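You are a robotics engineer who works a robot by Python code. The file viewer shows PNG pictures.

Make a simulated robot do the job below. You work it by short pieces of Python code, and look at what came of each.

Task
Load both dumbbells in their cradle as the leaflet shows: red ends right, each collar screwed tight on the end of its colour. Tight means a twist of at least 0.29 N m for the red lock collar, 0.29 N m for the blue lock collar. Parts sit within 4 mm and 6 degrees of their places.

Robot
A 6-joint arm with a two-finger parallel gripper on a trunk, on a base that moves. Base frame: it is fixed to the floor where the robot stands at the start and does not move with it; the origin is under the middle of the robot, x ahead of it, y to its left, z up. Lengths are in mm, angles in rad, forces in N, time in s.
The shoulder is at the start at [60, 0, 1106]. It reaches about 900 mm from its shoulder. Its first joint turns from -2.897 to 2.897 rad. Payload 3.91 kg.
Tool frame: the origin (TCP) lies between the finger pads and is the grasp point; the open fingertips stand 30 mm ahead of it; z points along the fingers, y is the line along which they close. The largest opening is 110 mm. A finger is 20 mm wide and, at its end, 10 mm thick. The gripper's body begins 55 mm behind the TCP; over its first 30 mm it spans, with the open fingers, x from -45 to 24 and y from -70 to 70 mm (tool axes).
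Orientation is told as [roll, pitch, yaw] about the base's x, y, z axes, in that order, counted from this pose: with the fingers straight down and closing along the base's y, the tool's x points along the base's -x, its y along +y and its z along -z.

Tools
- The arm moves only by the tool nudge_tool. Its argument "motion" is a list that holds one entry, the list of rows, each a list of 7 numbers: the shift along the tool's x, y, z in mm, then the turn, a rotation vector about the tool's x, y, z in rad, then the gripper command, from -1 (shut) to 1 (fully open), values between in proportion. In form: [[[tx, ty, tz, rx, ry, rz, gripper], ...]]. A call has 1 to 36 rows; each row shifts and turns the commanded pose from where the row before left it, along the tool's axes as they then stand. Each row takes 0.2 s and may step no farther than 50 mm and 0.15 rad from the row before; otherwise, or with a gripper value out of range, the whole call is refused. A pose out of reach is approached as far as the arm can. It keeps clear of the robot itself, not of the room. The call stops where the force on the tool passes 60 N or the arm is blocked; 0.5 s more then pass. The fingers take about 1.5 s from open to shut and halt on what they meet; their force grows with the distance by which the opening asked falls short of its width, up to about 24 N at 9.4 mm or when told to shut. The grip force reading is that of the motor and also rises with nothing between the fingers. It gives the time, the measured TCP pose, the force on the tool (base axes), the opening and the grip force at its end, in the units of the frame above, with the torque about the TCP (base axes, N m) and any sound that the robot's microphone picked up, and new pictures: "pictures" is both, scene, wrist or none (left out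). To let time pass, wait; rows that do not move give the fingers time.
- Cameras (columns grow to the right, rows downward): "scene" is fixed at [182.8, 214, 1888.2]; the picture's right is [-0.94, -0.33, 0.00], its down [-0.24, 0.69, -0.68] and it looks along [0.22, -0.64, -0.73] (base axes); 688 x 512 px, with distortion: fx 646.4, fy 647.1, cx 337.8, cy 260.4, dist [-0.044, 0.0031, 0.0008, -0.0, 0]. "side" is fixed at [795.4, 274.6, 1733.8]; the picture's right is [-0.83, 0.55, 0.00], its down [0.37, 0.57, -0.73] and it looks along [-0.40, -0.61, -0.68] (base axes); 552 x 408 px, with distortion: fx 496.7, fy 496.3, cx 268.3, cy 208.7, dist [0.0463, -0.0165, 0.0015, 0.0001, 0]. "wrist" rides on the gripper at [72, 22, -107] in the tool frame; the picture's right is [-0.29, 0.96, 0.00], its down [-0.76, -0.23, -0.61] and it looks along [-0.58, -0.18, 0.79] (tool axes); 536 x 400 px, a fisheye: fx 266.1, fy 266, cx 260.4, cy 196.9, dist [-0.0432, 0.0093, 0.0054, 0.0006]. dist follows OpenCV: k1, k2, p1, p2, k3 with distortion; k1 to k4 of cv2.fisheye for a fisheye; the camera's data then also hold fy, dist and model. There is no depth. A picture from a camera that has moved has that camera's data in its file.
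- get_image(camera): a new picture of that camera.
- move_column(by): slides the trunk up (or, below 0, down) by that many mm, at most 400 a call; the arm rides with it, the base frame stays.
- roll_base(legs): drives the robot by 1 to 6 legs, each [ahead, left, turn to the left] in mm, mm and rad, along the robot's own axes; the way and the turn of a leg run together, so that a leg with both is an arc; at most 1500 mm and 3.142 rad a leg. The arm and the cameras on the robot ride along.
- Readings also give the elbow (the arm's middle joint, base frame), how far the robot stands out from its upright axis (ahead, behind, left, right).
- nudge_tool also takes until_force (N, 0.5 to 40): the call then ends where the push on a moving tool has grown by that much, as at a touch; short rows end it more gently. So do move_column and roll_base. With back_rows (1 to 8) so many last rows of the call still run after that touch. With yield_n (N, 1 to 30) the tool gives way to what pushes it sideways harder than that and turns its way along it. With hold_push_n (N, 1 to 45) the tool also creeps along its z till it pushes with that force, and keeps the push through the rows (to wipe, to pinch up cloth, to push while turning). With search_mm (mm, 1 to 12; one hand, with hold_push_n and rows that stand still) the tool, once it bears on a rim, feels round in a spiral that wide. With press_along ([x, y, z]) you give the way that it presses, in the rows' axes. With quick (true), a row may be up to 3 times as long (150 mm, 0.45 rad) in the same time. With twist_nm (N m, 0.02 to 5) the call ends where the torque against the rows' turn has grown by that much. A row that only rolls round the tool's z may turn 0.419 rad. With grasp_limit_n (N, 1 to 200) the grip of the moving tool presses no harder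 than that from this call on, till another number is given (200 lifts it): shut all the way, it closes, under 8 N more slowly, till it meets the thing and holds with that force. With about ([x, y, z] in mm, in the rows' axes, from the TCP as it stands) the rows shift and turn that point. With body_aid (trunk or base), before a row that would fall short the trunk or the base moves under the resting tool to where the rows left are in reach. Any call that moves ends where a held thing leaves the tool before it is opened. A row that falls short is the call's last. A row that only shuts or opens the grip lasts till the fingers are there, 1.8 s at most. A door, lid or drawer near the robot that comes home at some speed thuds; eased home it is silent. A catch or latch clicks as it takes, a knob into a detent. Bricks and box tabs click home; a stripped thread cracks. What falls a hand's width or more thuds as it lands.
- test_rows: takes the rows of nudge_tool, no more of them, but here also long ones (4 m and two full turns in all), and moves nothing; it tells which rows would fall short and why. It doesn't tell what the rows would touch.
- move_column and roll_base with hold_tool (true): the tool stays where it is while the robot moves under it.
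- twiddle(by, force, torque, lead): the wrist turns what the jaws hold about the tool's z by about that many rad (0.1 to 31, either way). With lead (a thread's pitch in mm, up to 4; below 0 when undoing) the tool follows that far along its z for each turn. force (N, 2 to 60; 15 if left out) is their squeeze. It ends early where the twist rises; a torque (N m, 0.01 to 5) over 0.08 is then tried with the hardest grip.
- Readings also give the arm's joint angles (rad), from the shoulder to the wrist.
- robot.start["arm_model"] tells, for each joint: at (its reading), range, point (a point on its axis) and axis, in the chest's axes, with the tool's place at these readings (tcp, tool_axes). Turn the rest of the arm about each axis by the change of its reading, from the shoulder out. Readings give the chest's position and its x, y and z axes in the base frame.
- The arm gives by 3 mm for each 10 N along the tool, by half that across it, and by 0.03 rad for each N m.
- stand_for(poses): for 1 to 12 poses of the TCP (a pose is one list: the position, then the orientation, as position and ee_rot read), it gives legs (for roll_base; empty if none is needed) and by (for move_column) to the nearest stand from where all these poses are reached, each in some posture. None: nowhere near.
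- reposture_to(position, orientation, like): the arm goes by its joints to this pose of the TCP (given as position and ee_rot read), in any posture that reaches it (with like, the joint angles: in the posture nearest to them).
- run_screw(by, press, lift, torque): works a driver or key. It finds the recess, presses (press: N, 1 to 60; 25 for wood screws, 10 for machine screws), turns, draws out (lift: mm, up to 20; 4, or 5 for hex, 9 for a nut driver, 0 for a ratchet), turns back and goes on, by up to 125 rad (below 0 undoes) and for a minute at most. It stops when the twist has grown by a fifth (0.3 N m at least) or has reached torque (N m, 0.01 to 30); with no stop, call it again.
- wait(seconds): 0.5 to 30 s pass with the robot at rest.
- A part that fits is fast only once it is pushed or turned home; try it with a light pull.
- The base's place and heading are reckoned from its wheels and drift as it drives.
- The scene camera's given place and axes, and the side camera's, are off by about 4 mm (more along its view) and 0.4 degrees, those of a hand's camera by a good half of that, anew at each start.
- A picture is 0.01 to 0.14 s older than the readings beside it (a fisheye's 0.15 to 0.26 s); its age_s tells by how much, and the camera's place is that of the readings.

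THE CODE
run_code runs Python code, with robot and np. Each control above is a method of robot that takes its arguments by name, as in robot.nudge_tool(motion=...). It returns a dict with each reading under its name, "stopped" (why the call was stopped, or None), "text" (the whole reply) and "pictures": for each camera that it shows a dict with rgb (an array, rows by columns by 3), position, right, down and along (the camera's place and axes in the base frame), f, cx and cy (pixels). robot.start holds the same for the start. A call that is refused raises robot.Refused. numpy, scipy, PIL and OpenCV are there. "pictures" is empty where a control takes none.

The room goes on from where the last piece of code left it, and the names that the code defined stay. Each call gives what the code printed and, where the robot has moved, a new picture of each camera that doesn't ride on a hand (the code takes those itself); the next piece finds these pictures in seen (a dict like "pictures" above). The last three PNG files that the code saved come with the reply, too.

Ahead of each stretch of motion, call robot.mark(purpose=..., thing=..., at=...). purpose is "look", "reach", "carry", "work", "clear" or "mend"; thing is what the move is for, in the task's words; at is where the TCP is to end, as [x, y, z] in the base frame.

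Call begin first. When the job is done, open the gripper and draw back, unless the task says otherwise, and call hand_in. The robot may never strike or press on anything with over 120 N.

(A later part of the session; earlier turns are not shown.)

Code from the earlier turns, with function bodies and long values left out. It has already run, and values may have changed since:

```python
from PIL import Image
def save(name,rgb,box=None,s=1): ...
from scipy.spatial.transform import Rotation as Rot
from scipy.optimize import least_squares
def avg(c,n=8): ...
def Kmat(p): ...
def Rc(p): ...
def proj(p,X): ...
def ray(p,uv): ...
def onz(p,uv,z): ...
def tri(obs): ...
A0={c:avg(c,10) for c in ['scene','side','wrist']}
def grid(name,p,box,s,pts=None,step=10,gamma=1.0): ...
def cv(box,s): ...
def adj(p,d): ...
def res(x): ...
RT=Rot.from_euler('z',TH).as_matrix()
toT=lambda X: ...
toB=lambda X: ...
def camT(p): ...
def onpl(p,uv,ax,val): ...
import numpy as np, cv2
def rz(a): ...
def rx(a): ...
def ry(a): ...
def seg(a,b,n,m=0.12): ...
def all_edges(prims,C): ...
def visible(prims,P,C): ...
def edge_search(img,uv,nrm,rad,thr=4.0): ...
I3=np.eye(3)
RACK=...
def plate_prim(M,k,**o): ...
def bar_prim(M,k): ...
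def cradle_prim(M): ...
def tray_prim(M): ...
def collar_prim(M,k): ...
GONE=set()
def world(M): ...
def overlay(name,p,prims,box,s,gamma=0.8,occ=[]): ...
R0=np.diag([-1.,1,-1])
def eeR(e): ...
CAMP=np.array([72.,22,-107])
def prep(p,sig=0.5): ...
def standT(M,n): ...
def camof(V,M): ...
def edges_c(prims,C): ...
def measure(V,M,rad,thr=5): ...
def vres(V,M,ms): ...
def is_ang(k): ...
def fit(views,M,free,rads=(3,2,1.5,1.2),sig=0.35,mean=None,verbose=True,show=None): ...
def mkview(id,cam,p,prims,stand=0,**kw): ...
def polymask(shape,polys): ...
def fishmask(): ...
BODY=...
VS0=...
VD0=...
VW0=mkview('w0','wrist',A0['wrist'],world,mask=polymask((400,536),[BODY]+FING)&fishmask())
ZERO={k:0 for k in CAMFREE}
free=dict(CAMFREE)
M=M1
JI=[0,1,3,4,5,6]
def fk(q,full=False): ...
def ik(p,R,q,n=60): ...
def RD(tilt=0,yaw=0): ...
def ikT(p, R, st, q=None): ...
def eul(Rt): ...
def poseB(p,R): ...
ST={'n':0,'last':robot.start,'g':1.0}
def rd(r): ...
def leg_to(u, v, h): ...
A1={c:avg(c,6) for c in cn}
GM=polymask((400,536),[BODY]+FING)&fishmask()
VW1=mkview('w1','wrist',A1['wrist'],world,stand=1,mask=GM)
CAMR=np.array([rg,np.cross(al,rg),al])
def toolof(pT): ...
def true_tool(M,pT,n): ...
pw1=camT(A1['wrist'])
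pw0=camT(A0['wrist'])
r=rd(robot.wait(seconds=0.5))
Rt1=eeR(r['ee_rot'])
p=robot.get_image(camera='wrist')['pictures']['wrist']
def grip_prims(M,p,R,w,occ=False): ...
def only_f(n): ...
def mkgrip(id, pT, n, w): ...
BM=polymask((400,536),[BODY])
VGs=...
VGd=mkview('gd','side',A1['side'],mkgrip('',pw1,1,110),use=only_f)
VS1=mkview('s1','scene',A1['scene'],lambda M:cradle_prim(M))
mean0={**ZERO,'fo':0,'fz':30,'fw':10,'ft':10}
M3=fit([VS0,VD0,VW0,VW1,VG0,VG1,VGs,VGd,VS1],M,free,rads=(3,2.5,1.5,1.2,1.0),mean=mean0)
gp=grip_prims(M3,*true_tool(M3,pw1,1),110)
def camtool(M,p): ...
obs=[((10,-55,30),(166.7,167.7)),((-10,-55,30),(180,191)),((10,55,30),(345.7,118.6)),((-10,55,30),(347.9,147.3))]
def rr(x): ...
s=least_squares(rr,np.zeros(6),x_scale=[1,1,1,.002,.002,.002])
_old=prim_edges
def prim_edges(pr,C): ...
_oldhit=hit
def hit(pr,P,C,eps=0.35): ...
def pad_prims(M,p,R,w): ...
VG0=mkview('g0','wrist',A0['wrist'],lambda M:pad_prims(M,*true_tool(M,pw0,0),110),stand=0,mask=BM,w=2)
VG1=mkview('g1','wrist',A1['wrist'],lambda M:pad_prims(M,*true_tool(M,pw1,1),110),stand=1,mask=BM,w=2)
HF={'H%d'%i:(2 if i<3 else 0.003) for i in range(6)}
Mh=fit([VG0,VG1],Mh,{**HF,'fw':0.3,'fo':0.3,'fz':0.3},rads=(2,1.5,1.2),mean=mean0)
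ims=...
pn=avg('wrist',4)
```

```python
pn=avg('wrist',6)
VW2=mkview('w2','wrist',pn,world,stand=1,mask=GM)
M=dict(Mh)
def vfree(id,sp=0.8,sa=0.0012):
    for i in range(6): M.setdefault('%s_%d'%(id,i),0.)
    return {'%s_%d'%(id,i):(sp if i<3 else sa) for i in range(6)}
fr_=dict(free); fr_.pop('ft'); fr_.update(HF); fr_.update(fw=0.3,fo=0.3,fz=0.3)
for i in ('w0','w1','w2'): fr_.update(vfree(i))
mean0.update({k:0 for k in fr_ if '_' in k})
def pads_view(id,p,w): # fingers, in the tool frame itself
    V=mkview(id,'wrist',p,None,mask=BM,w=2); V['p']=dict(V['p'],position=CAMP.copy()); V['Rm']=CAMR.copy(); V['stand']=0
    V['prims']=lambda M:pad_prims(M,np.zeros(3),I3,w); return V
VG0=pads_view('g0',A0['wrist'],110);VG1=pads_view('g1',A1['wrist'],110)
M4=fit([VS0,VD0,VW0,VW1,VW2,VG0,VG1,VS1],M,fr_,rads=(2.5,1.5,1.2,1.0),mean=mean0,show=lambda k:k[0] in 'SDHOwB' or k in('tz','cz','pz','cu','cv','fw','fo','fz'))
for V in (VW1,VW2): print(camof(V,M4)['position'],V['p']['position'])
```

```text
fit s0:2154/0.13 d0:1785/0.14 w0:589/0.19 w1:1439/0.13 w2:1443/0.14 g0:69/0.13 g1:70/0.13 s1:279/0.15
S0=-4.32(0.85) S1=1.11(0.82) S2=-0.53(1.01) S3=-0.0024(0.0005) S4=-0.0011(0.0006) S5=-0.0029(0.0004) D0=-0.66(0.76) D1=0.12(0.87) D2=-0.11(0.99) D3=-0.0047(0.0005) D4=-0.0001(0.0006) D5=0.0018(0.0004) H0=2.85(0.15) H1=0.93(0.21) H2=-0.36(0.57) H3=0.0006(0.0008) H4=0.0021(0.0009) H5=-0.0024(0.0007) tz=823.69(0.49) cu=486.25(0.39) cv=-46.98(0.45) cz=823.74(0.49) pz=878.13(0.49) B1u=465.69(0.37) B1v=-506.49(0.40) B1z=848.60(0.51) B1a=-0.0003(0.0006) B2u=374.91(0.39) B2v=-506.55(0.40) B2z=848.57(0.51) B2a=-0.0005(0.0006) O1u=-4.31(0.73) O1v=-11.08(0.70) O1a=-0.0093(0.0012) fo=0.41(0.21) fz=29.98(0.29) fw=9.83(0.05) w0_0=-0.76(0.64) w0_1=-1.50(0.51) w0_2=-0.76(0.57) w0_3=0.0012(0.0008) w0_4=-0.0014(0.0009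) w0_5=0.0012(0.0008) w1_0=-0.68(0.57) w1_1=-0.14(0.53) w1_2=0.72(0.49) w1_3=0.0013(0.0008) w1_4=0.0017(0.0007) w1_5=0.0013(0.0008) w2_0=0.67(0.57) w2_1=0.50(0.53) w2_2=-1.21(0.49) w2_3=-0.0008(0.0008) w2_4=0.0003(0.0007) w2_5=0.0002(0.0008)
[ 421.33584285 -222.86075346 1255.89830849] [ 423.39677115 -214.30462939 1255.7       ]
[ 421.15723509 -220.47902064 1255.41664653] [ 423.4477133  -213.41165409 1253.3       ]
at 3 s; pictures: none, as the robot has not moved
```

```python
M=dict(M4)
lib3=r'''
from scipy.spatial.transform import Slerp
def gw(w): return float(np.clip(2*w/110-1,-1,1))
def K(p,R=None,w=None,v=200.,wr=0.62,dwell=0): return dict(p=np.array(p,float),R=R,w=w,v=v,wr=wr,dwell=dwell)
def plan(p0,R0_,w0,keys,sm=0.5):
    dt=0.02; ps=[np.array(p0,float)];Rs=[R0_];ws=[w0];ts=[0.]
    for k in keys:
        R=Rs[-1] if k['R'] is None else k['R']; w=ws[-1] if k['w'] is None else k['w']
        ang=Rot.from_matrix(Rs[-1].T@R).magnitude()
        T=max(np.linalg.norm(k['p']-ps[-1])/k['v'],ang/k['wr'],abs(w-ws[-1])/75.,0.02)
        ps.append(k['p']);Rs.append(R);ws.append(w);ts.append(ts[-1]+T)
        if k['dwell']: ps.append(k['p']);Rs.append(R);ws.append(w);ts.append(ts[-1]+k['dwell'])
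    ts=np.array(ts);ps=np.array(ps); sl=Slerp(ts,Rot.from_matrix(np.array(Rs)))
    n=int(np.ceil((ts[-1]+sm)/0.2-1e-6)); out=[]
    for i in range(1,n+1):
        t=(ts[-1]+sm)*i/n; tt=np.clip(t-np.linspace(0,sm,15),0,ts[-1])
        p=np.array([np.interp(tt,ts,ps[:,j]).mean() for j in range(3)])
        out.append((p,sl(tt).mean().as_matrix(),float(np.interp(tt,ts,ws).mean())))
    return out
def torows(p,R,traj):
    rows=[]
    for p2,R2,w in traj:
        rows.append([float(x) for x in np.r_[R.T@(p2-p),Rot.from_matrix(R.T@R2).as_rotvec()]]+[gw(w)]); p,R=p2,R2
    return rows
def sdf(pr,P):
    kind,name,c,R,h=pr[:5]; o=(P-c)@R
    if kind=='box': q=np.abs(o)-np.array(h)
    else:
        r=h[0] if kind=='cyl' else h[0]/np.sqrt(3); rad=np.hypot(o[:,0],o[:,2]); a=rad-r
        if h[2]>0: a=np.maximum(a,h[2]-rad)
        q=np.c_[a,np.abs(o[:,1])-h[1]]
    return np.linalg.norm(np.maximum(q,0),axis=1)+np.minimum(q.max(1),0)
def boxpts(c,h,st=6):
    g=[np.linspace(-a,a,max(2,int(np.ceil(2*a/st))+1)) for a in h]; P=np.array(np.meshgrid(*g)).reshape(3,-1).T
    return P[(np.abs(P)>np.array(h)-1e-6).any(1)]+c
def cylpts(r,z0,z1,n=24,m=6):
    a=np.linspace(0,2*np.pi,n,endpoint=False); return np.vstack([np.c_[r*np.cos(a),r*np.sin(a),np.full(n,z)] for z in np.linspace(z0,z1,m)])
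_BODYP=np.vstack([boxpts((0,0,-80),(25,56,25),10),boxpts((-35,0,-84),(11,17,16),10),cylpts(34,-105,-175),boxpts((80,24,-115),(17,17,19),10),boxpts((0,0,-205),(36,36,32),14)])
def handpts(w):
    F=[]
    for s in (-1,1): F+=[boxpts((0,s*(w/2+5),-12.5),(10,5,42.5),5),boxpts((0,s*(w/2+7),-24.5),(10,7,30.5),7),boxpts((0,s*(w/2+7),-58),(12,8,12),8)]
    return np.vstack(F),_BODYP
def room(M):
    zt=M['tz']-8
    B=lambda n,lo,hi:('box',n,(np.array(lo,float)+hi)/2,I3,tuple((np.array(hi,float)-lo)/2),{})
    return [B('table',(304,-900,zt-30),(930,245,zt)),B('wallR',(0,-950,0),(960,-898,2200)),B('wallB',(922,-950,0),(960,900,2200)),B('shelf',(722,-322,1045),(930,140,1072)),
      ('box','leaflet',np.array([815+26,-92,1200-15.]),ry(np.arctan2(152,258)),(32,216,155),{}),B('bracket',(800,-322,960),(930,140,1050))]
def clear(traj,p0,R0_,w0,held=None,skip=(),wmin=0,top=5,M_=None):
    M_=M_ or M; prs=[p for p in world(M_)+room(M_) if not any(p[1].startswith(s) for s in skip)]; best={}
    pp,RR,ww=p0,R0_,w0
    for i,(p,R,w) in enumerate(traj):
        n=max(1,int(np.linalg.norm(p-pp)/12)+1)
        for f in np.linspace(0,1,n+1)[1:]:
            pi=pp+(p-pp)*f; Ri=RR@Rot.from_rotvec(f*Rot.from_matrix(RR.T@R).as_rotvec()).as_matrix()
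            F,Bd=handpts(max(ww+(w-ww)*f,wmin)); parts=[('fing',F),('body',Bd)]+([('held',held)] if held is not None else [])
            for nm,P in parts:
                Pw=P@Ri.T+pi; c=Pw.mean(0); rad=np.linalg.norm(Pw-c,axis=1).max()
                for pr in prs:
                    if sdf(pr,c[None])[0]>rad+40: continue
                    d=sdf(pr,Pw).min(); k=nm+'/'+pr[1]
                    if k not in best or d<best[k][0]: best[k]=(d,i)
        pp,RR,ww=p,R,w
    return ' '.join('%s %.1f@%d'%(k,v[0],v[1]) for k,v in sorted(best.items(),key=lambda x:x[1][0])[:top])
def chestT():
    r=ST['last']; Rs,t=standT(M,ST['n']); c=Rs@toT(r['chest position'])+t
    return c,Rs@RT.T@np.array(r['chest axes']).T
def qnow(): return np.array(ST['last']['joint angles'])[JI]
def armcheck(traj,q=None,chest=None):
    c,Rc_=chest or chestT(); q=qnow() if q is None else q; qs=[];dm={};em=0
    prs=world(M)+room(M)
    for p,R,w in traj:
        q,e=ik(Rc_.T@(p-c),Rc_.T@R,q); qs.append(q); em=max(em,e)
        _,_,ps,_=fk(q,True); ps=ps@Rc_.T+c
        for a,b,rad in ((ps[3],ps[4],45),(ps[2],ps[3],55),(ps[1],ps[2],58)):
            P=a+np.linspace(0,1,14)[:,None]*(b-a)
            for pr in prs:
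                d=sdf(pr,P).min()-rad
                if d<dm.get(pr[1],60): dm[pr[1]]=d
    qs=np.array(qs)
    return 'ikerr %.1f qmin %s qmax %s maxstep %.2f arm:%s'%(em,qs.min(0).round(2),qs.max(0).round(2),np.abs(np.diff(qs,axis=0)).max() if len(qs)>1 else 0,{k:round(v) for k,v in dm.items()})
def brief(r):
    print('t=%.1f stop=%s F=%s Mo=%s w=%.1f gf=%.1f'%(r['time_s'],r['stopped'],np.round(toT(r.get('mean force',r['force'])),1),np.round(toT(r['moment']),2),r['grip_width'],r['grasp_force']),'q',r['joint angles'])
    known=('time_s','position','ee_rot','force','mean force','moment','grip_width','grasp_force','joint angles','elbow','trunk','robot x','stands out','chest')
    for l in r['text'].split('\n'):
        if not l.startswith(known): print('  >>',l)
def readT(r=None):
    r=r or ST['last']; Rs,t=standT(M,ST['n']); return Rs@toT(r['position'])+t, Rs@RT.T@eeR(r['ee_rot'])
def go(keys,sm=0.5,dry=False,held=None,skip=(),wmin=0,check=True,tail=0,**kw):
    tr=plan(ST['p'],ST['R'],ST['w'],keys,sm); tr+=[tr[-1]]*tail; rows=torows(ST['p'],ST['R'],tr)
    if check:
        print(len(rows),'rows;',clear(tr,ST['p'],ST['R'],ST['w'],held,skip,wmin))
        if dry: print('  ',armcheck(tr)); print('  ',robot.test_rows(motion=[rows[:36]])['text'])
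    if dry: return tr
    for i in range(0,len(rows),36):
        r=rd(robot.nudge_tool(motion=[rows[i:i+36]],**kw))
        if r['stopped']: break
    ST['p'],ST['R'],ST['w']=tr[-1]
    if r['stopped']: ST['p'],ST['R']=readT(r)
    brief(r); pr,Rr=readT(r); print('  aim',ST['p'].round(1),'read-aim',(pr-ST['p']).round(1),(Rot.from_matrix(Rr@ST['R'].T).as_rotvec()*1000).round(1))
    return r
def grip(w,n=1,**kw):
    r=rd(robot.nudge_tool(motion=[[[0,0,0,0,0,0,gw(w)]]*n],**kw)); ST['w']=w; brief(r); return r
def mark(purpose,thing,p):
    Rs,t=standT(M,ST['n']); robot.mark(purpose=purpose,thing=thing,at=[round(float(x),1) for x in toB(Rs.T@(np.array(p,float)-t))])
def tool_from_cam(q,M):
    ct=camtool(M,q); R=Rc(q).T@Rc(ct); return q['position']-R@ct['position'],R
def fingmask(w):
    ct=camtool(M,A0['wrist']); m=np.ones((400,536),np.uint8)
    for s in (-1,1):
        for c,h in (((0,s*(w/2+5),-12.5),(11,6,43.5)),((0,s*(w/2+7),-24.5),(11,8,31.5))):
            cv2.fillConvexPoly(m,cv2.convexHull(np.int32(proj(ct,boxpts(c,h,10)).round())),0)
    return (cv2.erode(m,np.ones((3,3),np.uint8))>0)&BM&fishmask()
VIEWS=[]
def look(extra=None,free=None,n=4,rads=(4,2.5,1.5,1.2),use=None,name='a.png',box=(0,0,536,300),s=2.7,setpose=True,sp=1.5,sa=0.002,pic=None):
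    global M
    p=pic or avg('wrist',n); id='v%d'%len(VIEWS); w=ST['last']['grip_width']; gone=set(GONE)
    def prims(M_):
        o=world_(M_,gone)
        if extra: o=o+extra(M_,*tool_from_cam(camof(V,M_),M_))
        return o
    V=mkview(id,'wrist',p,prims,stand=ST['n'],mask=fingmask(w),use=use); V['raw']=p; V['aim']=(ST['p'].copy(),ST['R'].copy()); V['read']=ST['last']; VIEWS.append(V)
    fr=vfree(id,sp,sa); mean={k:0 for k in fr}; fr.update(free or {})
    M=fit([V],M,fr,rads=rads,mean=mean,show=lambda k:'_' not in k)
    q=camof(V,M); pt,Rt=tool_from_cam(q,M); V['true']=(pt,Rt)
    print('  true',pt.round(2),'true-aim',(pt-ST['p']).round(2),(Rot.from_matrix(Rt@ST['R'].T).as_rotvec()*1000).round(1),'true-read',(pt-readT()[0]).round(1))
    if setpose: ST['p'],ST['R']=pt,Rt
    if name:
        pr=prims(M); P_,T_,L_=all_edges(pr,q['position']); uv=proj(q,P_); ok=(uv[:,0]>0)&(uv[:,0]<535)&(uv[:,1]>0)&(uv[:,1]<399)
        P_,uv=P_[ok],uv[ok]; ok=visible(pr,P_,q['position'])&V['mask'][uv[:,1].round().astype(int),uv[:,0].round().astype(int)]
        grid(name,q,box,s,uv[ok],step=20,gamma=0.7)
    return V
def world_(M,gone):
    o=cradle_prim(M)+tray_prim(M)
    for k in RACK:
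        if k not in gone: o+=plate_prim(M,k)
    for k in ('B1','B2'):
        if k not in gone: o+=bar_prim(M,k)
    for k in ('b1','b2','r1','r2'):
        if k not in gone: o+=collar_prim(M,k)
    return o
'''
open('lib3.py','w').write(lib3); exec(lib3)
ST['p'],ST['R']=tool_from_cam(camof(VW2,M),M); ST['w']=110.
print(ST['p'],Rot.from_matrix(ST['R']@R0.T).as_rotvec(),readT()[0],chestT())
RL=RD(0,-np.pi/2); RR_=RD(0,np.pi/2); print(RL[:,0],RR_[:,0])
for R in (RL,RR_):
    tr=go([K((M['B1u'],M['B1v'],960),R,60),K((M['B1u'],M['B1v'],915),v=120)],dry=True)
```

```text
[ 491.96672436 -245.35405165 1147.72557865] [ 0.00051475 -0.00243424 -0.0050763 ] [ 493.01097672 -247.23331431 1148.4       ] (array([  33.69132647, -362.14501475, 1107.9       ]), array([[ 0.99990797,  0.00769769, -0.00747356],
       [-0.00773639,  1.00000018, -0.00725782],
       [ 0.0074    ,  0.0074    ,  0.9999    ]]))
[-6.123234e-17  1.000000e+00  0.000000e+00] [-6.123234e-17 -1.000000e+00  0.000000e+00]
18 rows; fing/B1h 34.7@17 fing/B1f 53.1@17 fing/B1e 69.8@17
   ikerr 0.0 qmin [-0.29  0.34  1.47 -0.01  0.68  0.31] qmax [ 0.36  0.7   1.77 -0.    1.34  1.21] maxstep 0.07 arm:{}
   every row is in reach
18 rows; fing/B1h 34.7@17 fing/B1f 53.1@17 fing/B1e 69.8@17
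   ikerr 0.0 qmin [-0.29  0.34  1.47 -0.01  0.68 -1.93] qmax [ 0.36  0.7   1.77 -0.    1.34  0.26] maxstep 0.17 arm:{}
   every row is in reach
at 3 s; pictures: scene, side
```

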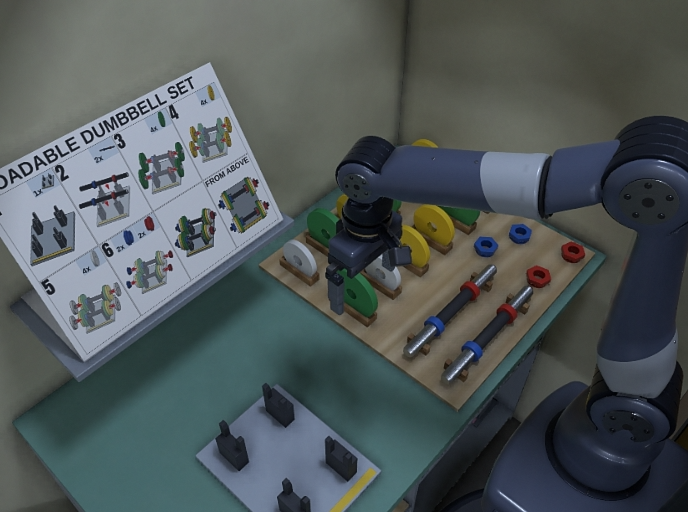

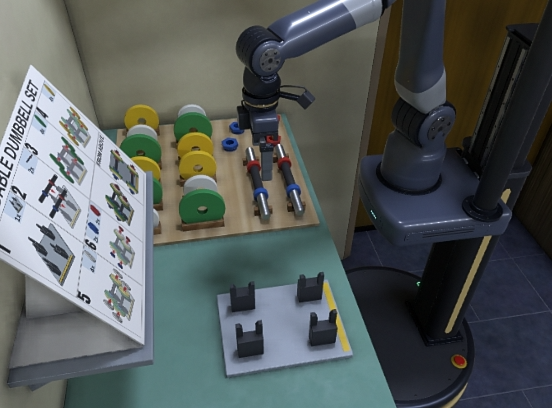

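```python
tg=np.array([M['B1u'],M['B1v'],861.])
mark('reach','dumbbell bar',tg)
go([K(tg+[0,0,95],RL,56),K(tg+[0,0,45],v=130)])
V=look()
```

```text
18 rows; fing/B1h 26.7@17 fing/B1f 49.4@17 fing/tray 52.3@17 fing/B1e 66.2@17
t=7.4 stop=None F=[0.1 0.  0.1] Mo=[-0.01  0.04  0.  ] w=55.7 gf=0.1 q [0.361, 0.742, 0.0, 1.765, -0.016, 0.641, 1.216]
  >> joints allow a turn about the tool's z of: [1.745, -4.189]
  aim [ 465.7 -506.5  906. ] read-aim [0.9 0.2 0.3] [ 2.   1.  -1.8]
fit v0:562/0.29

  true [ 466.8  -507.37  901.93] true-aim [ 1.11 -0.88 -4.07] [-1.9  4.7  1.3] true-read [ 0.2 -1.  -4.4]
at 7 s; pictures: scene, side, a.png
```

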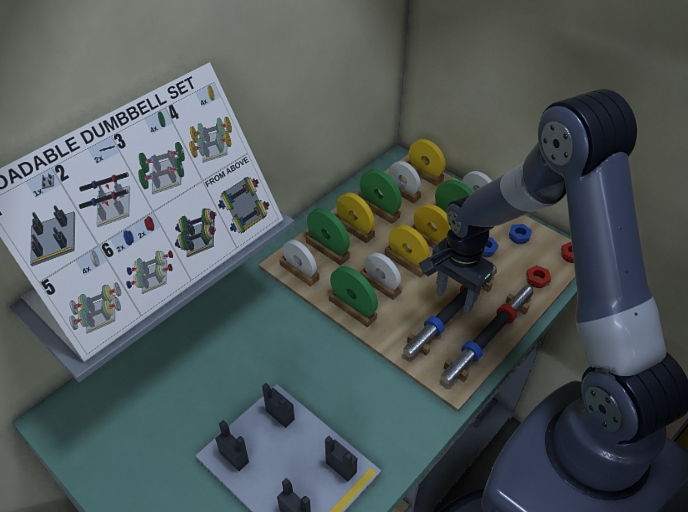

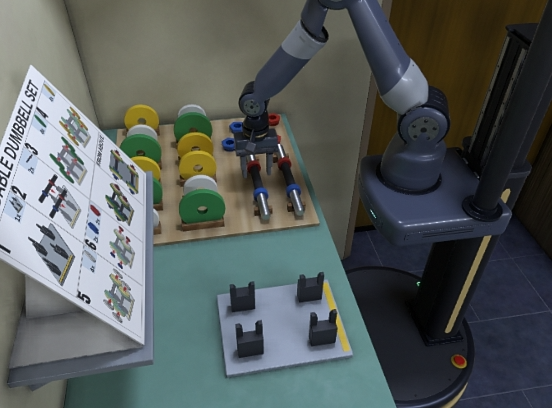

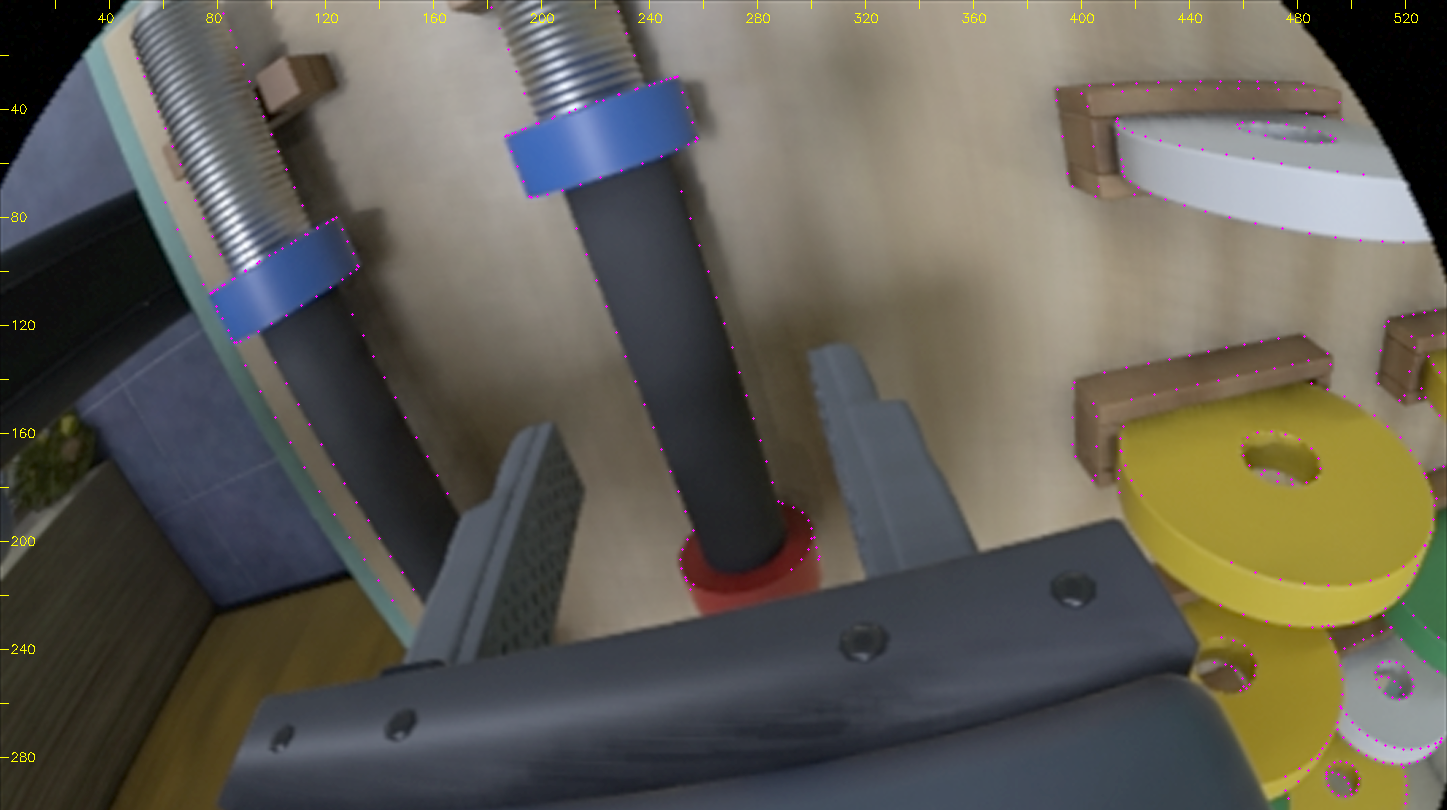

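```python
import copy
def freeze(V,gone=()):   # keep an old view's world as it was
    g=set(gone); V['prims']=lambda M:world_(M,g)
for V_ in (VS0,VD0,VW0,VW1,VW2): freeze(V_)
VG2=pads_view('g2',VIEWS[0]['raw'],55.7)
fr_.update(vfree('v0',1.0,0.0015)); mean0.update({k:0 for k in fr_ if '_' in k})
VIEWS[0]['w']=2
M5=fit([VS0,VD0,VW0,VW1,VW2,VG0,VG1,VS1,VIEWS[0],VG2],M,fr_,rads=(2,1.5,1.2,1.0),mean=mean0,show=lambda k:k[:2] not in RACK or k[:2] in('Y1','W1'))
print(tool_from_cam(camof(VIEWS[0],M5),M5)[0],tool_from_cam(camof(VW2,M5),M5)[0])
overlay('a.png',camof(VIEWS[0],M5),world(M5),(40,0,330,240),5,gamma=0.7);
```

```text
fit s0:2150/0.13 d0:1776/0.14 w0:588/0.20 w1:1433/0.14 w2:1435/0.15 g0:67/0.19 g1:71/0.11 s1:280/0.15 v0:563/0.19 g2:75/0.39
S0=-4.10(0.80) S1=0.54(0.77) S2=0.22(0.90) S3=-0.0019(0.0005) S4=-0.0009(0.0005) S5=-0.0024(0.0003) D0=-0.33(0.73) D1=-0.09(0.84) D2=0.70(0.88) D3=-0.0042(0.0005) D4=0.0005(0.0005) D5=0.0022(0.0004) H0=3.23(0.11) H1=0.86(0.20) H2=-0.42(0.28) H3=0.0003(0.0007) H4=0.0003(0.0007) H5=-0.0009(0.0006) tu0=326.58(0.41) tu1=869.42(0.52) tv0=-878.99(0.55) tv1=-334.30(0.36) tz=824.22(0.43) RG=57.88(0.07) RY=51.78(0.06) RW=45.05(0.07) tG=14.66(0.10) tY=14.02(0.08) tW=12.78(0.06) rh=13.15(0.04) kwG=53.92(0.13) kwY=51.33(0.12) kwW=47.62(0.15) kdG=14.99(0.17) kdY=14.72(0.10) kdW=14.47(0.08) kh=18.62(0.09) bL=151.68(0.16) br=12.36(0.03) fr=19.61(0.04) f0=55.27(0.07) f1=70.48(0.08) hr=12.41(0.03) cu=486.38(0.37) cv=-46.81(0.44) cz=824.35(0.44) chu=129.77(0.12) chv=100.24(0.09) crow=75.55(0.06) pw=25.82(0.04) p0=45.07(0.06) p1=68.00(0.07) pz=878.72(0.43) g0=13.48(0.07) g1=54.23(0.09) af=47.36(0.13) ch=19.46(0.30) crh=12.02(0.07) cyaw=0.0002(0.0005) W1u=625.97(0.37) W1v=-470.97(0.36) W1z=869.00(0.44) W1ku=629.19(0.37) W1kv=-471.03(0.36) Y1u=625.90(0.36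) Y1v=-561.40(0.38) Y1z=877.01(0.43) Y1ku=629.16(0.37) Y1kv=-561.87(0.38) B1u=465.99(0.36) B1v=-506.32(0.36) B1z=849.01(0.43) B1a=-0.0005(0.0005) B2u=375.22(0.38) B2v=-506.31(0.37) B2z=849.16(0.43) B2a=-0.0009(0.0005) b1u=519.12(0.38) b1v=-713.67(0.51) b1a=0.6478(0.0197) b2u=483.53(0.40) b2v=-802.95(0.56) b2a=-0.1654(0.0213) r1u=382.67(0.40) r1v=-713.88(0.51) r1a=0.2052(0.0195) r2u=362.65(0.43) r2v=-832.21(0.59) r2a=0.1474(0.0244) O1u=-3.59(0.63) O1v=-11.21(0.63) O1a=-0.0063(0.0010) fo=0.45(0.06) fz=30.09(0.28) fw=9.76(0.03) w0_0=-1.07(0.62) w0_1=-1.16(0.50) w0_2=-0.83(0.53) w0_3=0.0014(0.0008) w0_4=0.0003(0.0007) w0_5=-0.0006(0.0007) w1_0=-0.71(0.50) w1_1=-0.00(0.47) w1_2=0.23(0.43) w1_3=0.0018(0.0007) w1_4=0.0020(0.0007) w1_5=0.0019(0.0007) w2_0=0.65(0.50) w2_1=0.65(0.47) w2_2=-1.68(0.43) w2_3=-0.0002(0.0007) w2_4=0.0007(0.0007) w2_5=0.0009(0.0007) v0_0=0.58(0.55) v0_1=-1.98(0.48) v0_2=2.44(0.45) v0_3=-0.0015(0.0008) v0_4=-0.0018(0.0007) v0_5=-0.0022(0.0007)
[ 466.98120339 -507.29754885  902.32495956] [ 492.27564202 -245.39459459 1148.14389086]
at 7 s; pictures: a.png
```

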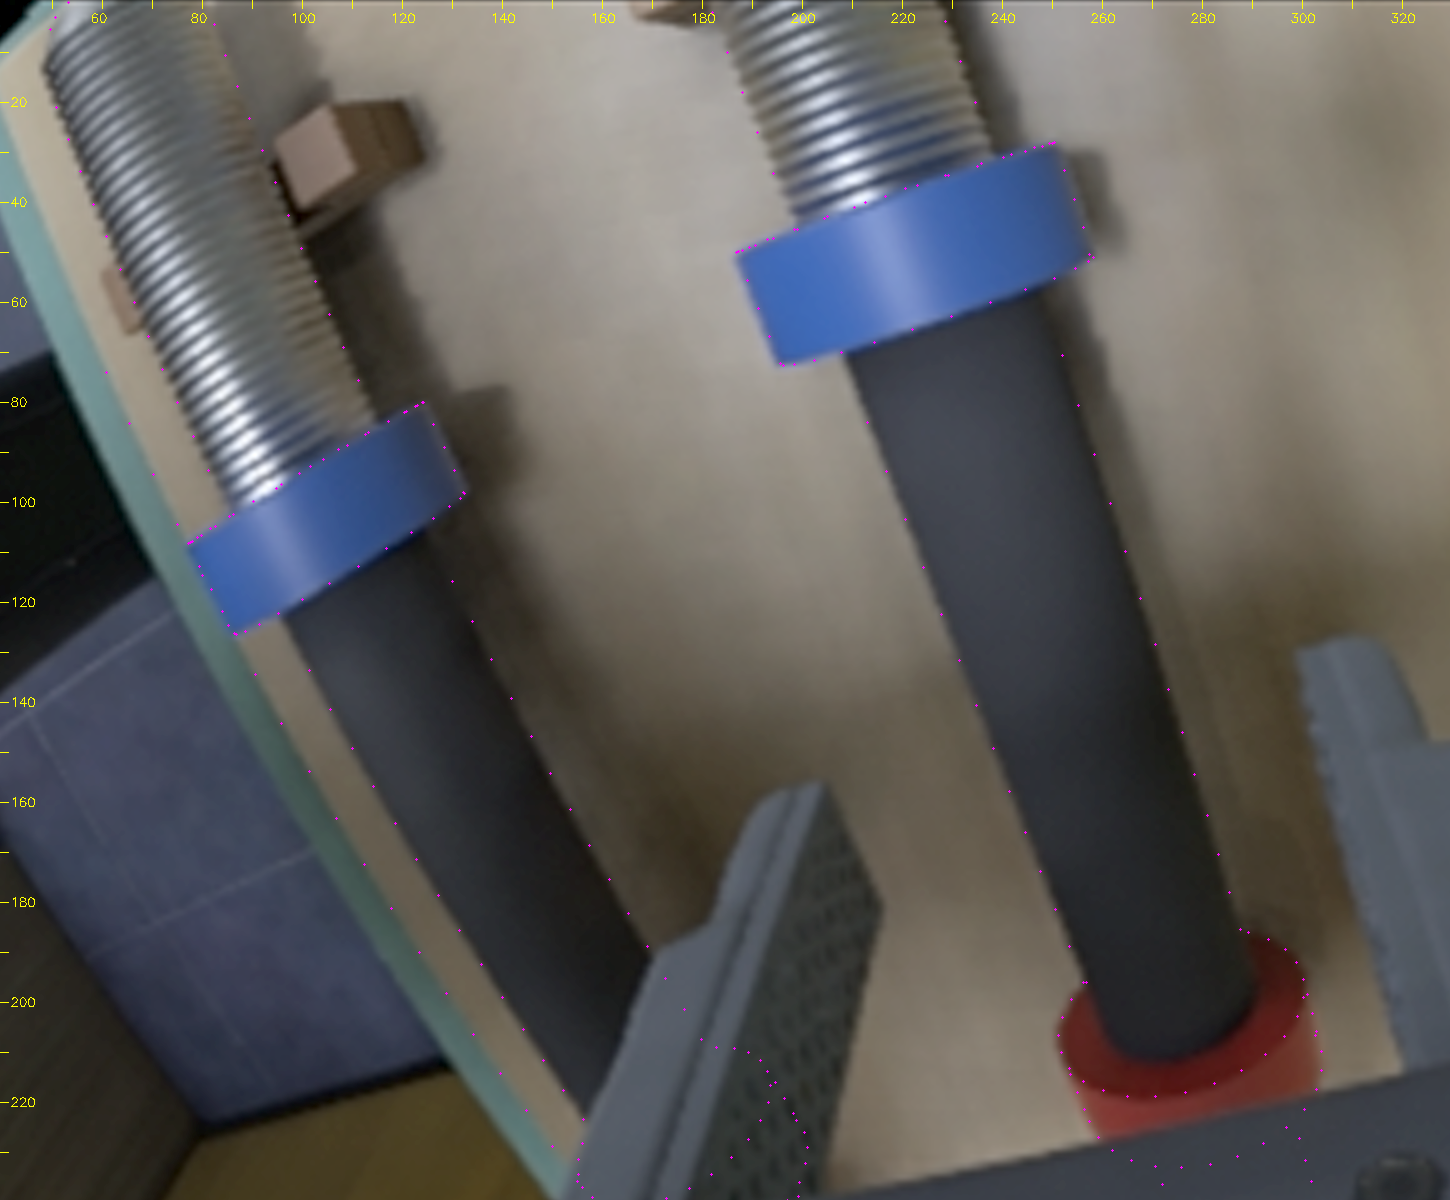

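```python
M=dict(M5); ST['p'],ST['R']=tool_from_cam(camof(VIEWS[0],M),M)
exec(r'''
def go(keys,sm=0.5,dry=False,held=None,skip=(),wmin=0,check=True,tail=0,endw=None,startw=None,**kw):
    w0=ST['w'] if startw is None else startw
    tr=plan(ST['p'],ST['R'],w0,keys,sm); tr+=[tr[-1]]*tail
    if startw is not None: tr=[(ST['p'],ST['R'],startw)]+tr
    if check:
        print(len(tr),'rows;',clear(tr,ST['p'],ST['R'],w0,held,skip,wmin))
    if endw is not None: tr=tr+[(tr[-1][0],tr[-1][1],endw)]
    rows=torows(ST['p'],ST['R'],tr)
    for rw in rows:
        for i in range(6):
            if abs(rw[i])<1e-7: rw[i]=0.
    if dry: print('  ',armcheck(tr)); print('  ',robot.test_rows(motion=[rows[:36]])['text']); return tr
    for i in range(0,len(rows),36):
        r=rd(robot.nudge_tool(motion=[rows[i:i+36]],**kw))
        if r['stopped']: break
    off=ST.get('off',np.zeros(3))
    ST['p'],ST['R'],ST['w']=tr[-1]
    if r['stopped']: ST['p']=readT(r)[0]+off; print('  STOPPED: pose from the reading')
    brief(r); pr,Rr=readT(r); print('  aim',ST['p'].round(1),'read-aim',(pr-ST['p']).round(1),(Rot.from_matrix(Rr@ST['R'].T).as_rotvec()*1000).round(1))
    return r
''')
tg=np.array([M['B1u'],M['B1v'],861.5])
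go([K(tg,RL,44,v=70)],sm=0.4,endw=0)
def barheld(M_,p,R): return bar_prim(M_,'B1')
V=look(free={'B1u':1,'B1v':1,'B1z':1,'B1a':0.01,'B1b':0.01})
```

```text
5 rows; fing/tray 7.3@4 fing/B1h 9.7@4 fing/table 15.3@4 fing/B2h 42.7@4 fing/B1f 45.0@2
t=9.4 stop=None F=[-0.9  0.6  0.1] Mo=[0.   0.   0.13] w=24.2 gf=23.8 q [0.365, 0.845, 0.0, 1.763, -0.007, 0.536, 1.21]
  >> joints allow a turn about the tool's z of: [1.745, -4.189]
  aim [ 466.  -506.3  861.5] read-aim [1.5 0.  3.9] [ 4.  -4.  -2.8]
fit v1:354/0.21
B1u=465.86(0.12) B1v=-506.27(0.05) B1z=848.61(0.32) B1a=-0.0017(0.0013) B1b=0.0061(0.0022)
  true [ 466.11 -506.68  860.46] true-aim [ 0.12 -0.35 -1.04] [ 5.2 -1.3 -0.3] true-read [-1.4 -0.4 -4.9]
at 9 s; pictures: scene, side, a.png
```

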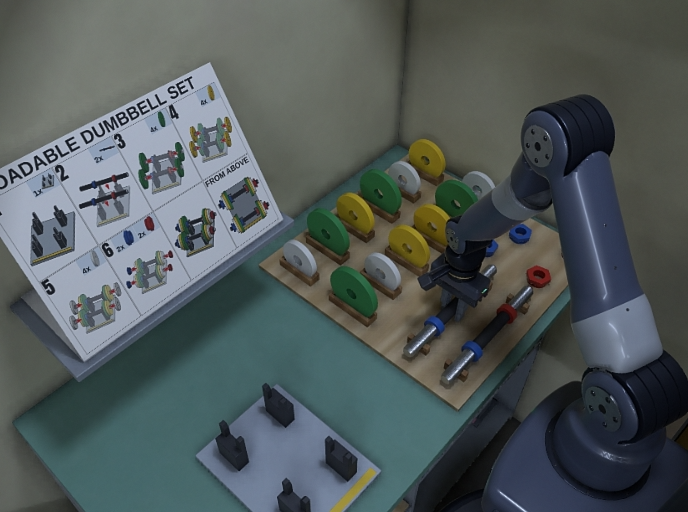

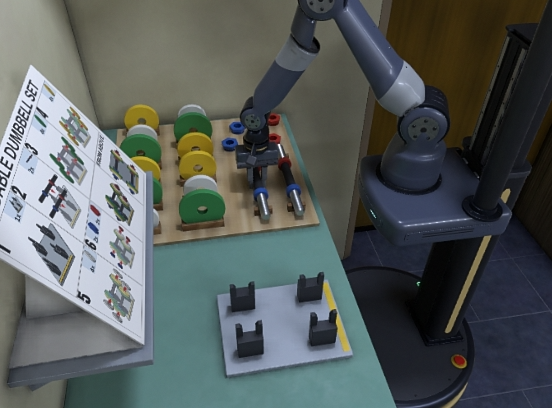

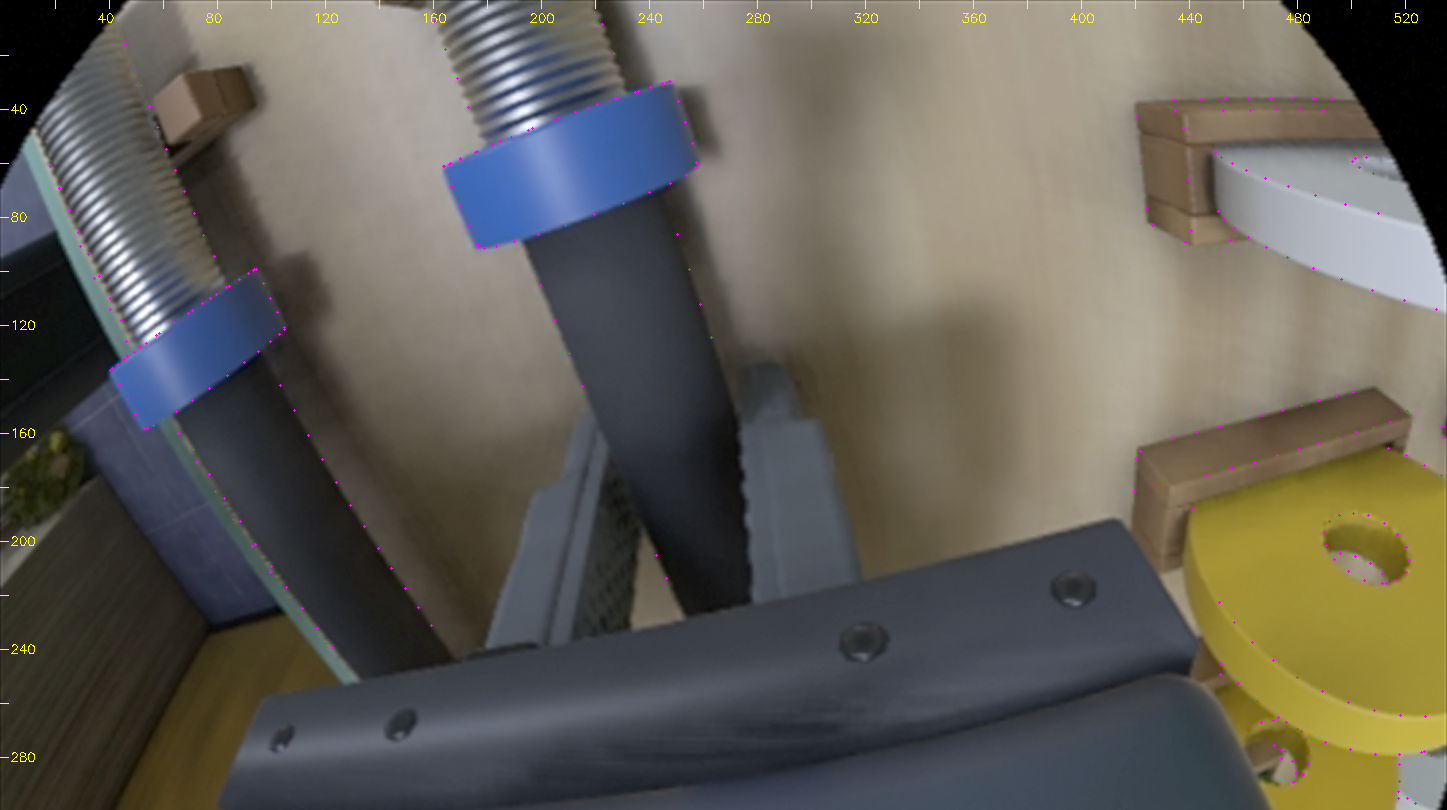

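```python
def set_held(c,Rw):  # in-hand pose from a world pose
    R=ST['R']; x=R.T@(np.array(c)-ST['p']); ST['hR']=R.T@Rw
    M.update(hx=x[0],hy=x[1],hz=x[2],hha=0.,hhb=0.,hhcb=0.); print('in hand',x.round(2))
def held_pose(M_,p,R):
    return p+R@np.array([M_['hx'],M_['hy'],M_['hz']]), R@ST['hR']@rz(M_['hha'])@rx(M_['hhb'])@ry(M_['hhcb'])
def held_bar(M_,p,R):
    c,Rw=held_pose(M_,p,R); m=dict(M_,Xu=0,Xv=0,Xz=0,Xa=0,Xb=0)
    return [(k,n,c+Rw@cc,Rw@RR,h,o) for k,n,cc,RR,h,o in bar_prim(m,'X')]
def tool_for(c,Rw,Rt=None):  # tool pose that puts the held part at (c,Rw)
    if Rt is None: Rt=Rw@(ST['hR']@rz(M['hha'])@rx(M['hhb'])@ry(M['hhcb'])).T
    return np.array(c,float)-Rt@np.array([M['hx'],M['hy'],M['hz']]),Rt
def ycyl(r,y0,y1,m): P=cylpts(r,y0,y1,20,m); return P[:,[0,2,1]]
def held_pts(P): c,Rw=held_pose(M,np.zeros(3),I3); return P@Rw.T+c
BARP=np.vstack([ycyl(12.4,-151,151,60),ycyl(19.6,55.3,70.4,4),ycyl(19.6,-55.3,-70.4,4)])
set_held((M['B1u'],M['B1v'],849.),rz(M['B1a'])); GONE.add('B1')
ZB=M['pz']+M['fr']; UF=M['cu']+M['crow']; UN=M['cu']-M['crow']; print(ZB,UF,UN)
pt,Rt=tool_for((UF,M['cv'],ZB),I3)
mark('carry','dumbbell bar',pt)
p0=ST['p']
keys=[K(p0+[0,0,30],v=80),K(p0+[0,20,105],Rt,v=170),K((520,-200,975),v=220),K(pt+[0,0,65],v=200),K(pt+[0,0,36],v=80)]
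go(keys,held=held_pts(BARP),wmin=24)
V=look(extra=held_bar,free={'hx':1,'hz':1,'hy':0.5,'hha':0.01,'hhb':0.02},rads=(6,4,2.5,1.5,1.2),sp=3)
```

```text
in hand [ 0.35 -0.27 11.46]
898.3299675575195 561.9263509337418 410.8275505027261
20 rows; held/tray 8.4@0 fing/tray 9.4@0 held/prong 14.7@19 held/table 16.4@0 fing/table 17.4@0
t=13.7 stop=None F=[ -0.1   1.  -12.8] Mo=[-0.03 -0.   -0.04] w=24.2 gf=23.4 q [-0.6, 0.977, 0.0, 1.1, -0.002, 1.072, 2.168]
  >> joints allow a turn about the tool's z of: [0.698, -5.061]
  aim [562.2 -47.2 945.8] read-aim [1.2 0.4 2.8] [-4.2 -1.7 -2.2]
fit v2:276/0.24
hx=0.34(0.04) hz=14.30(0.33) hy=-0.22(0.10) hha=-0.0054(0.0014) hhb=0.0020(0.0024)
  true [564.98 -42.13 946.71] true-aim [2.8  5.09 0.92] [-5.2  1.   4.7] true-read [ 1.6  4.7 -1.9]
at 14 s; pictures: scene, side, a.png
```

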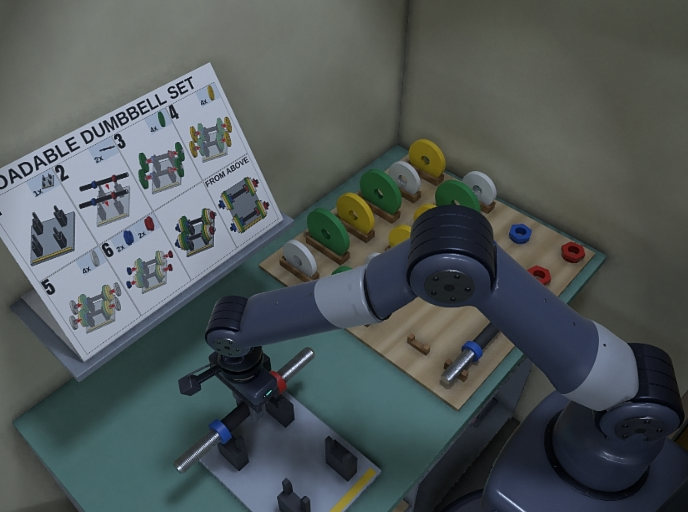

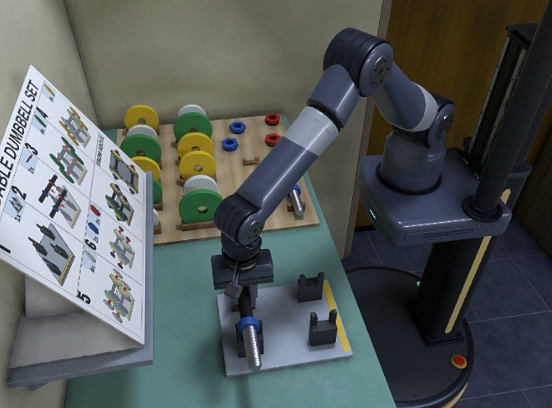

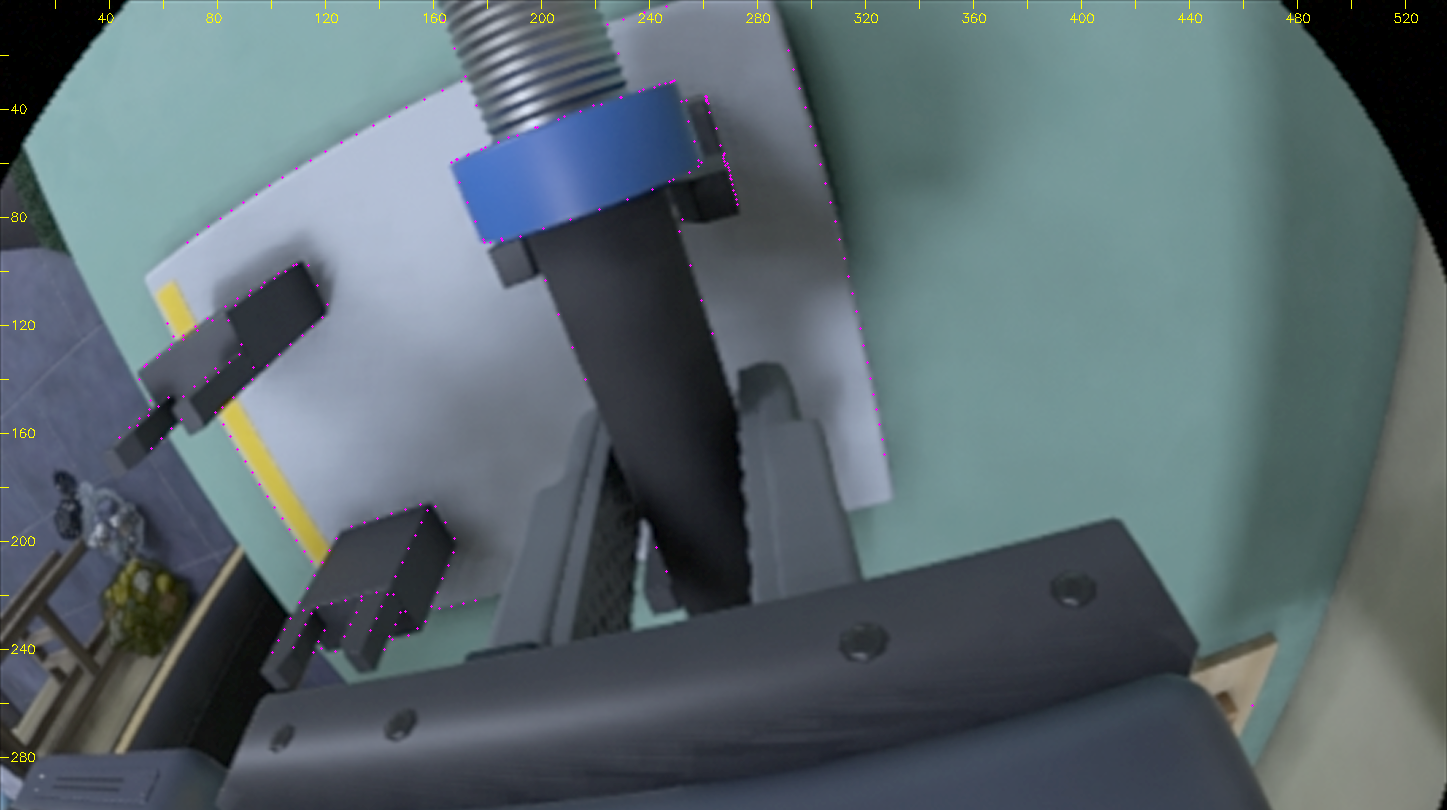

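```python
ST['off']=ST['p']-readT()[0]
pt,Rt=tool_for((UF,M['cv'],ZB),I3)
print(pt-ST['p'],Rot.from_matrix(Rt@ST['R'].T).as_rotvec())
Rt=RL@I3
pt,Rt=tool_for((UF,M['cv'],ZB),I3,Rt)
keys=[K(pt+[0,0,31],Rt,v=20),K(pt+[0,0,-4],v=25)]
r=go(keys,sm=0.2,held=held_pts(BARP),wmin=24,until_force=15)
V=look(extra=held_bar,free={'hx':1,'hz':2,'hy':0.5,'hha':0.01,'hhb':0.02},rads=(4,2.5,1.5,1.2),sp=3)
c,Rw=held_pose(M,ST['p'],ST['R']); print(c,Rw[:,1])
```

```text
[ -2.85029572  -5.07000558 -34.08071377] [ 0.0032413  -0.00095555  0.00067438]
10 rows; held/post -4.2@9 held/prong 0.7@7 fing/prong 34.2@0 fing/post 34.7@9 held/cbase 50.1@9
t=15.9 stop=None F=[-2.5 -1.8  0.6] Mo=[0.04 0.11 0.09] w=24.2 gf=23.9 q [-0.595, 1.021, 0.0, 1.129, -0.002, 0.995, 2.168]
  >> joints allow a turn about the tool's z of: [0.698, -5.061]
  aim [562.1 -47.2 908.6] read-aim [-1.8 -3.6  9.1] [ 3.  -6.  -6.8]
fit v3:241/0.25
hx=0.31(0.04) hz=14.68(0.36) hy=-0.31(0.11) hha=-0.0031(0.0014) hhb=0.0060(0.0024)
  true [562.49 -46.73 913.88] true-aim [0.34 0.42 5.25] [ 2.3  1.2 -1.2] true-read [ 2.1  4.  -3.8]
[562.15726296 -46.39411969 899.20144509] [0.00566374 0.99997916 0.00309822]
at 16 s; pictures: scene, side, a.png
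```

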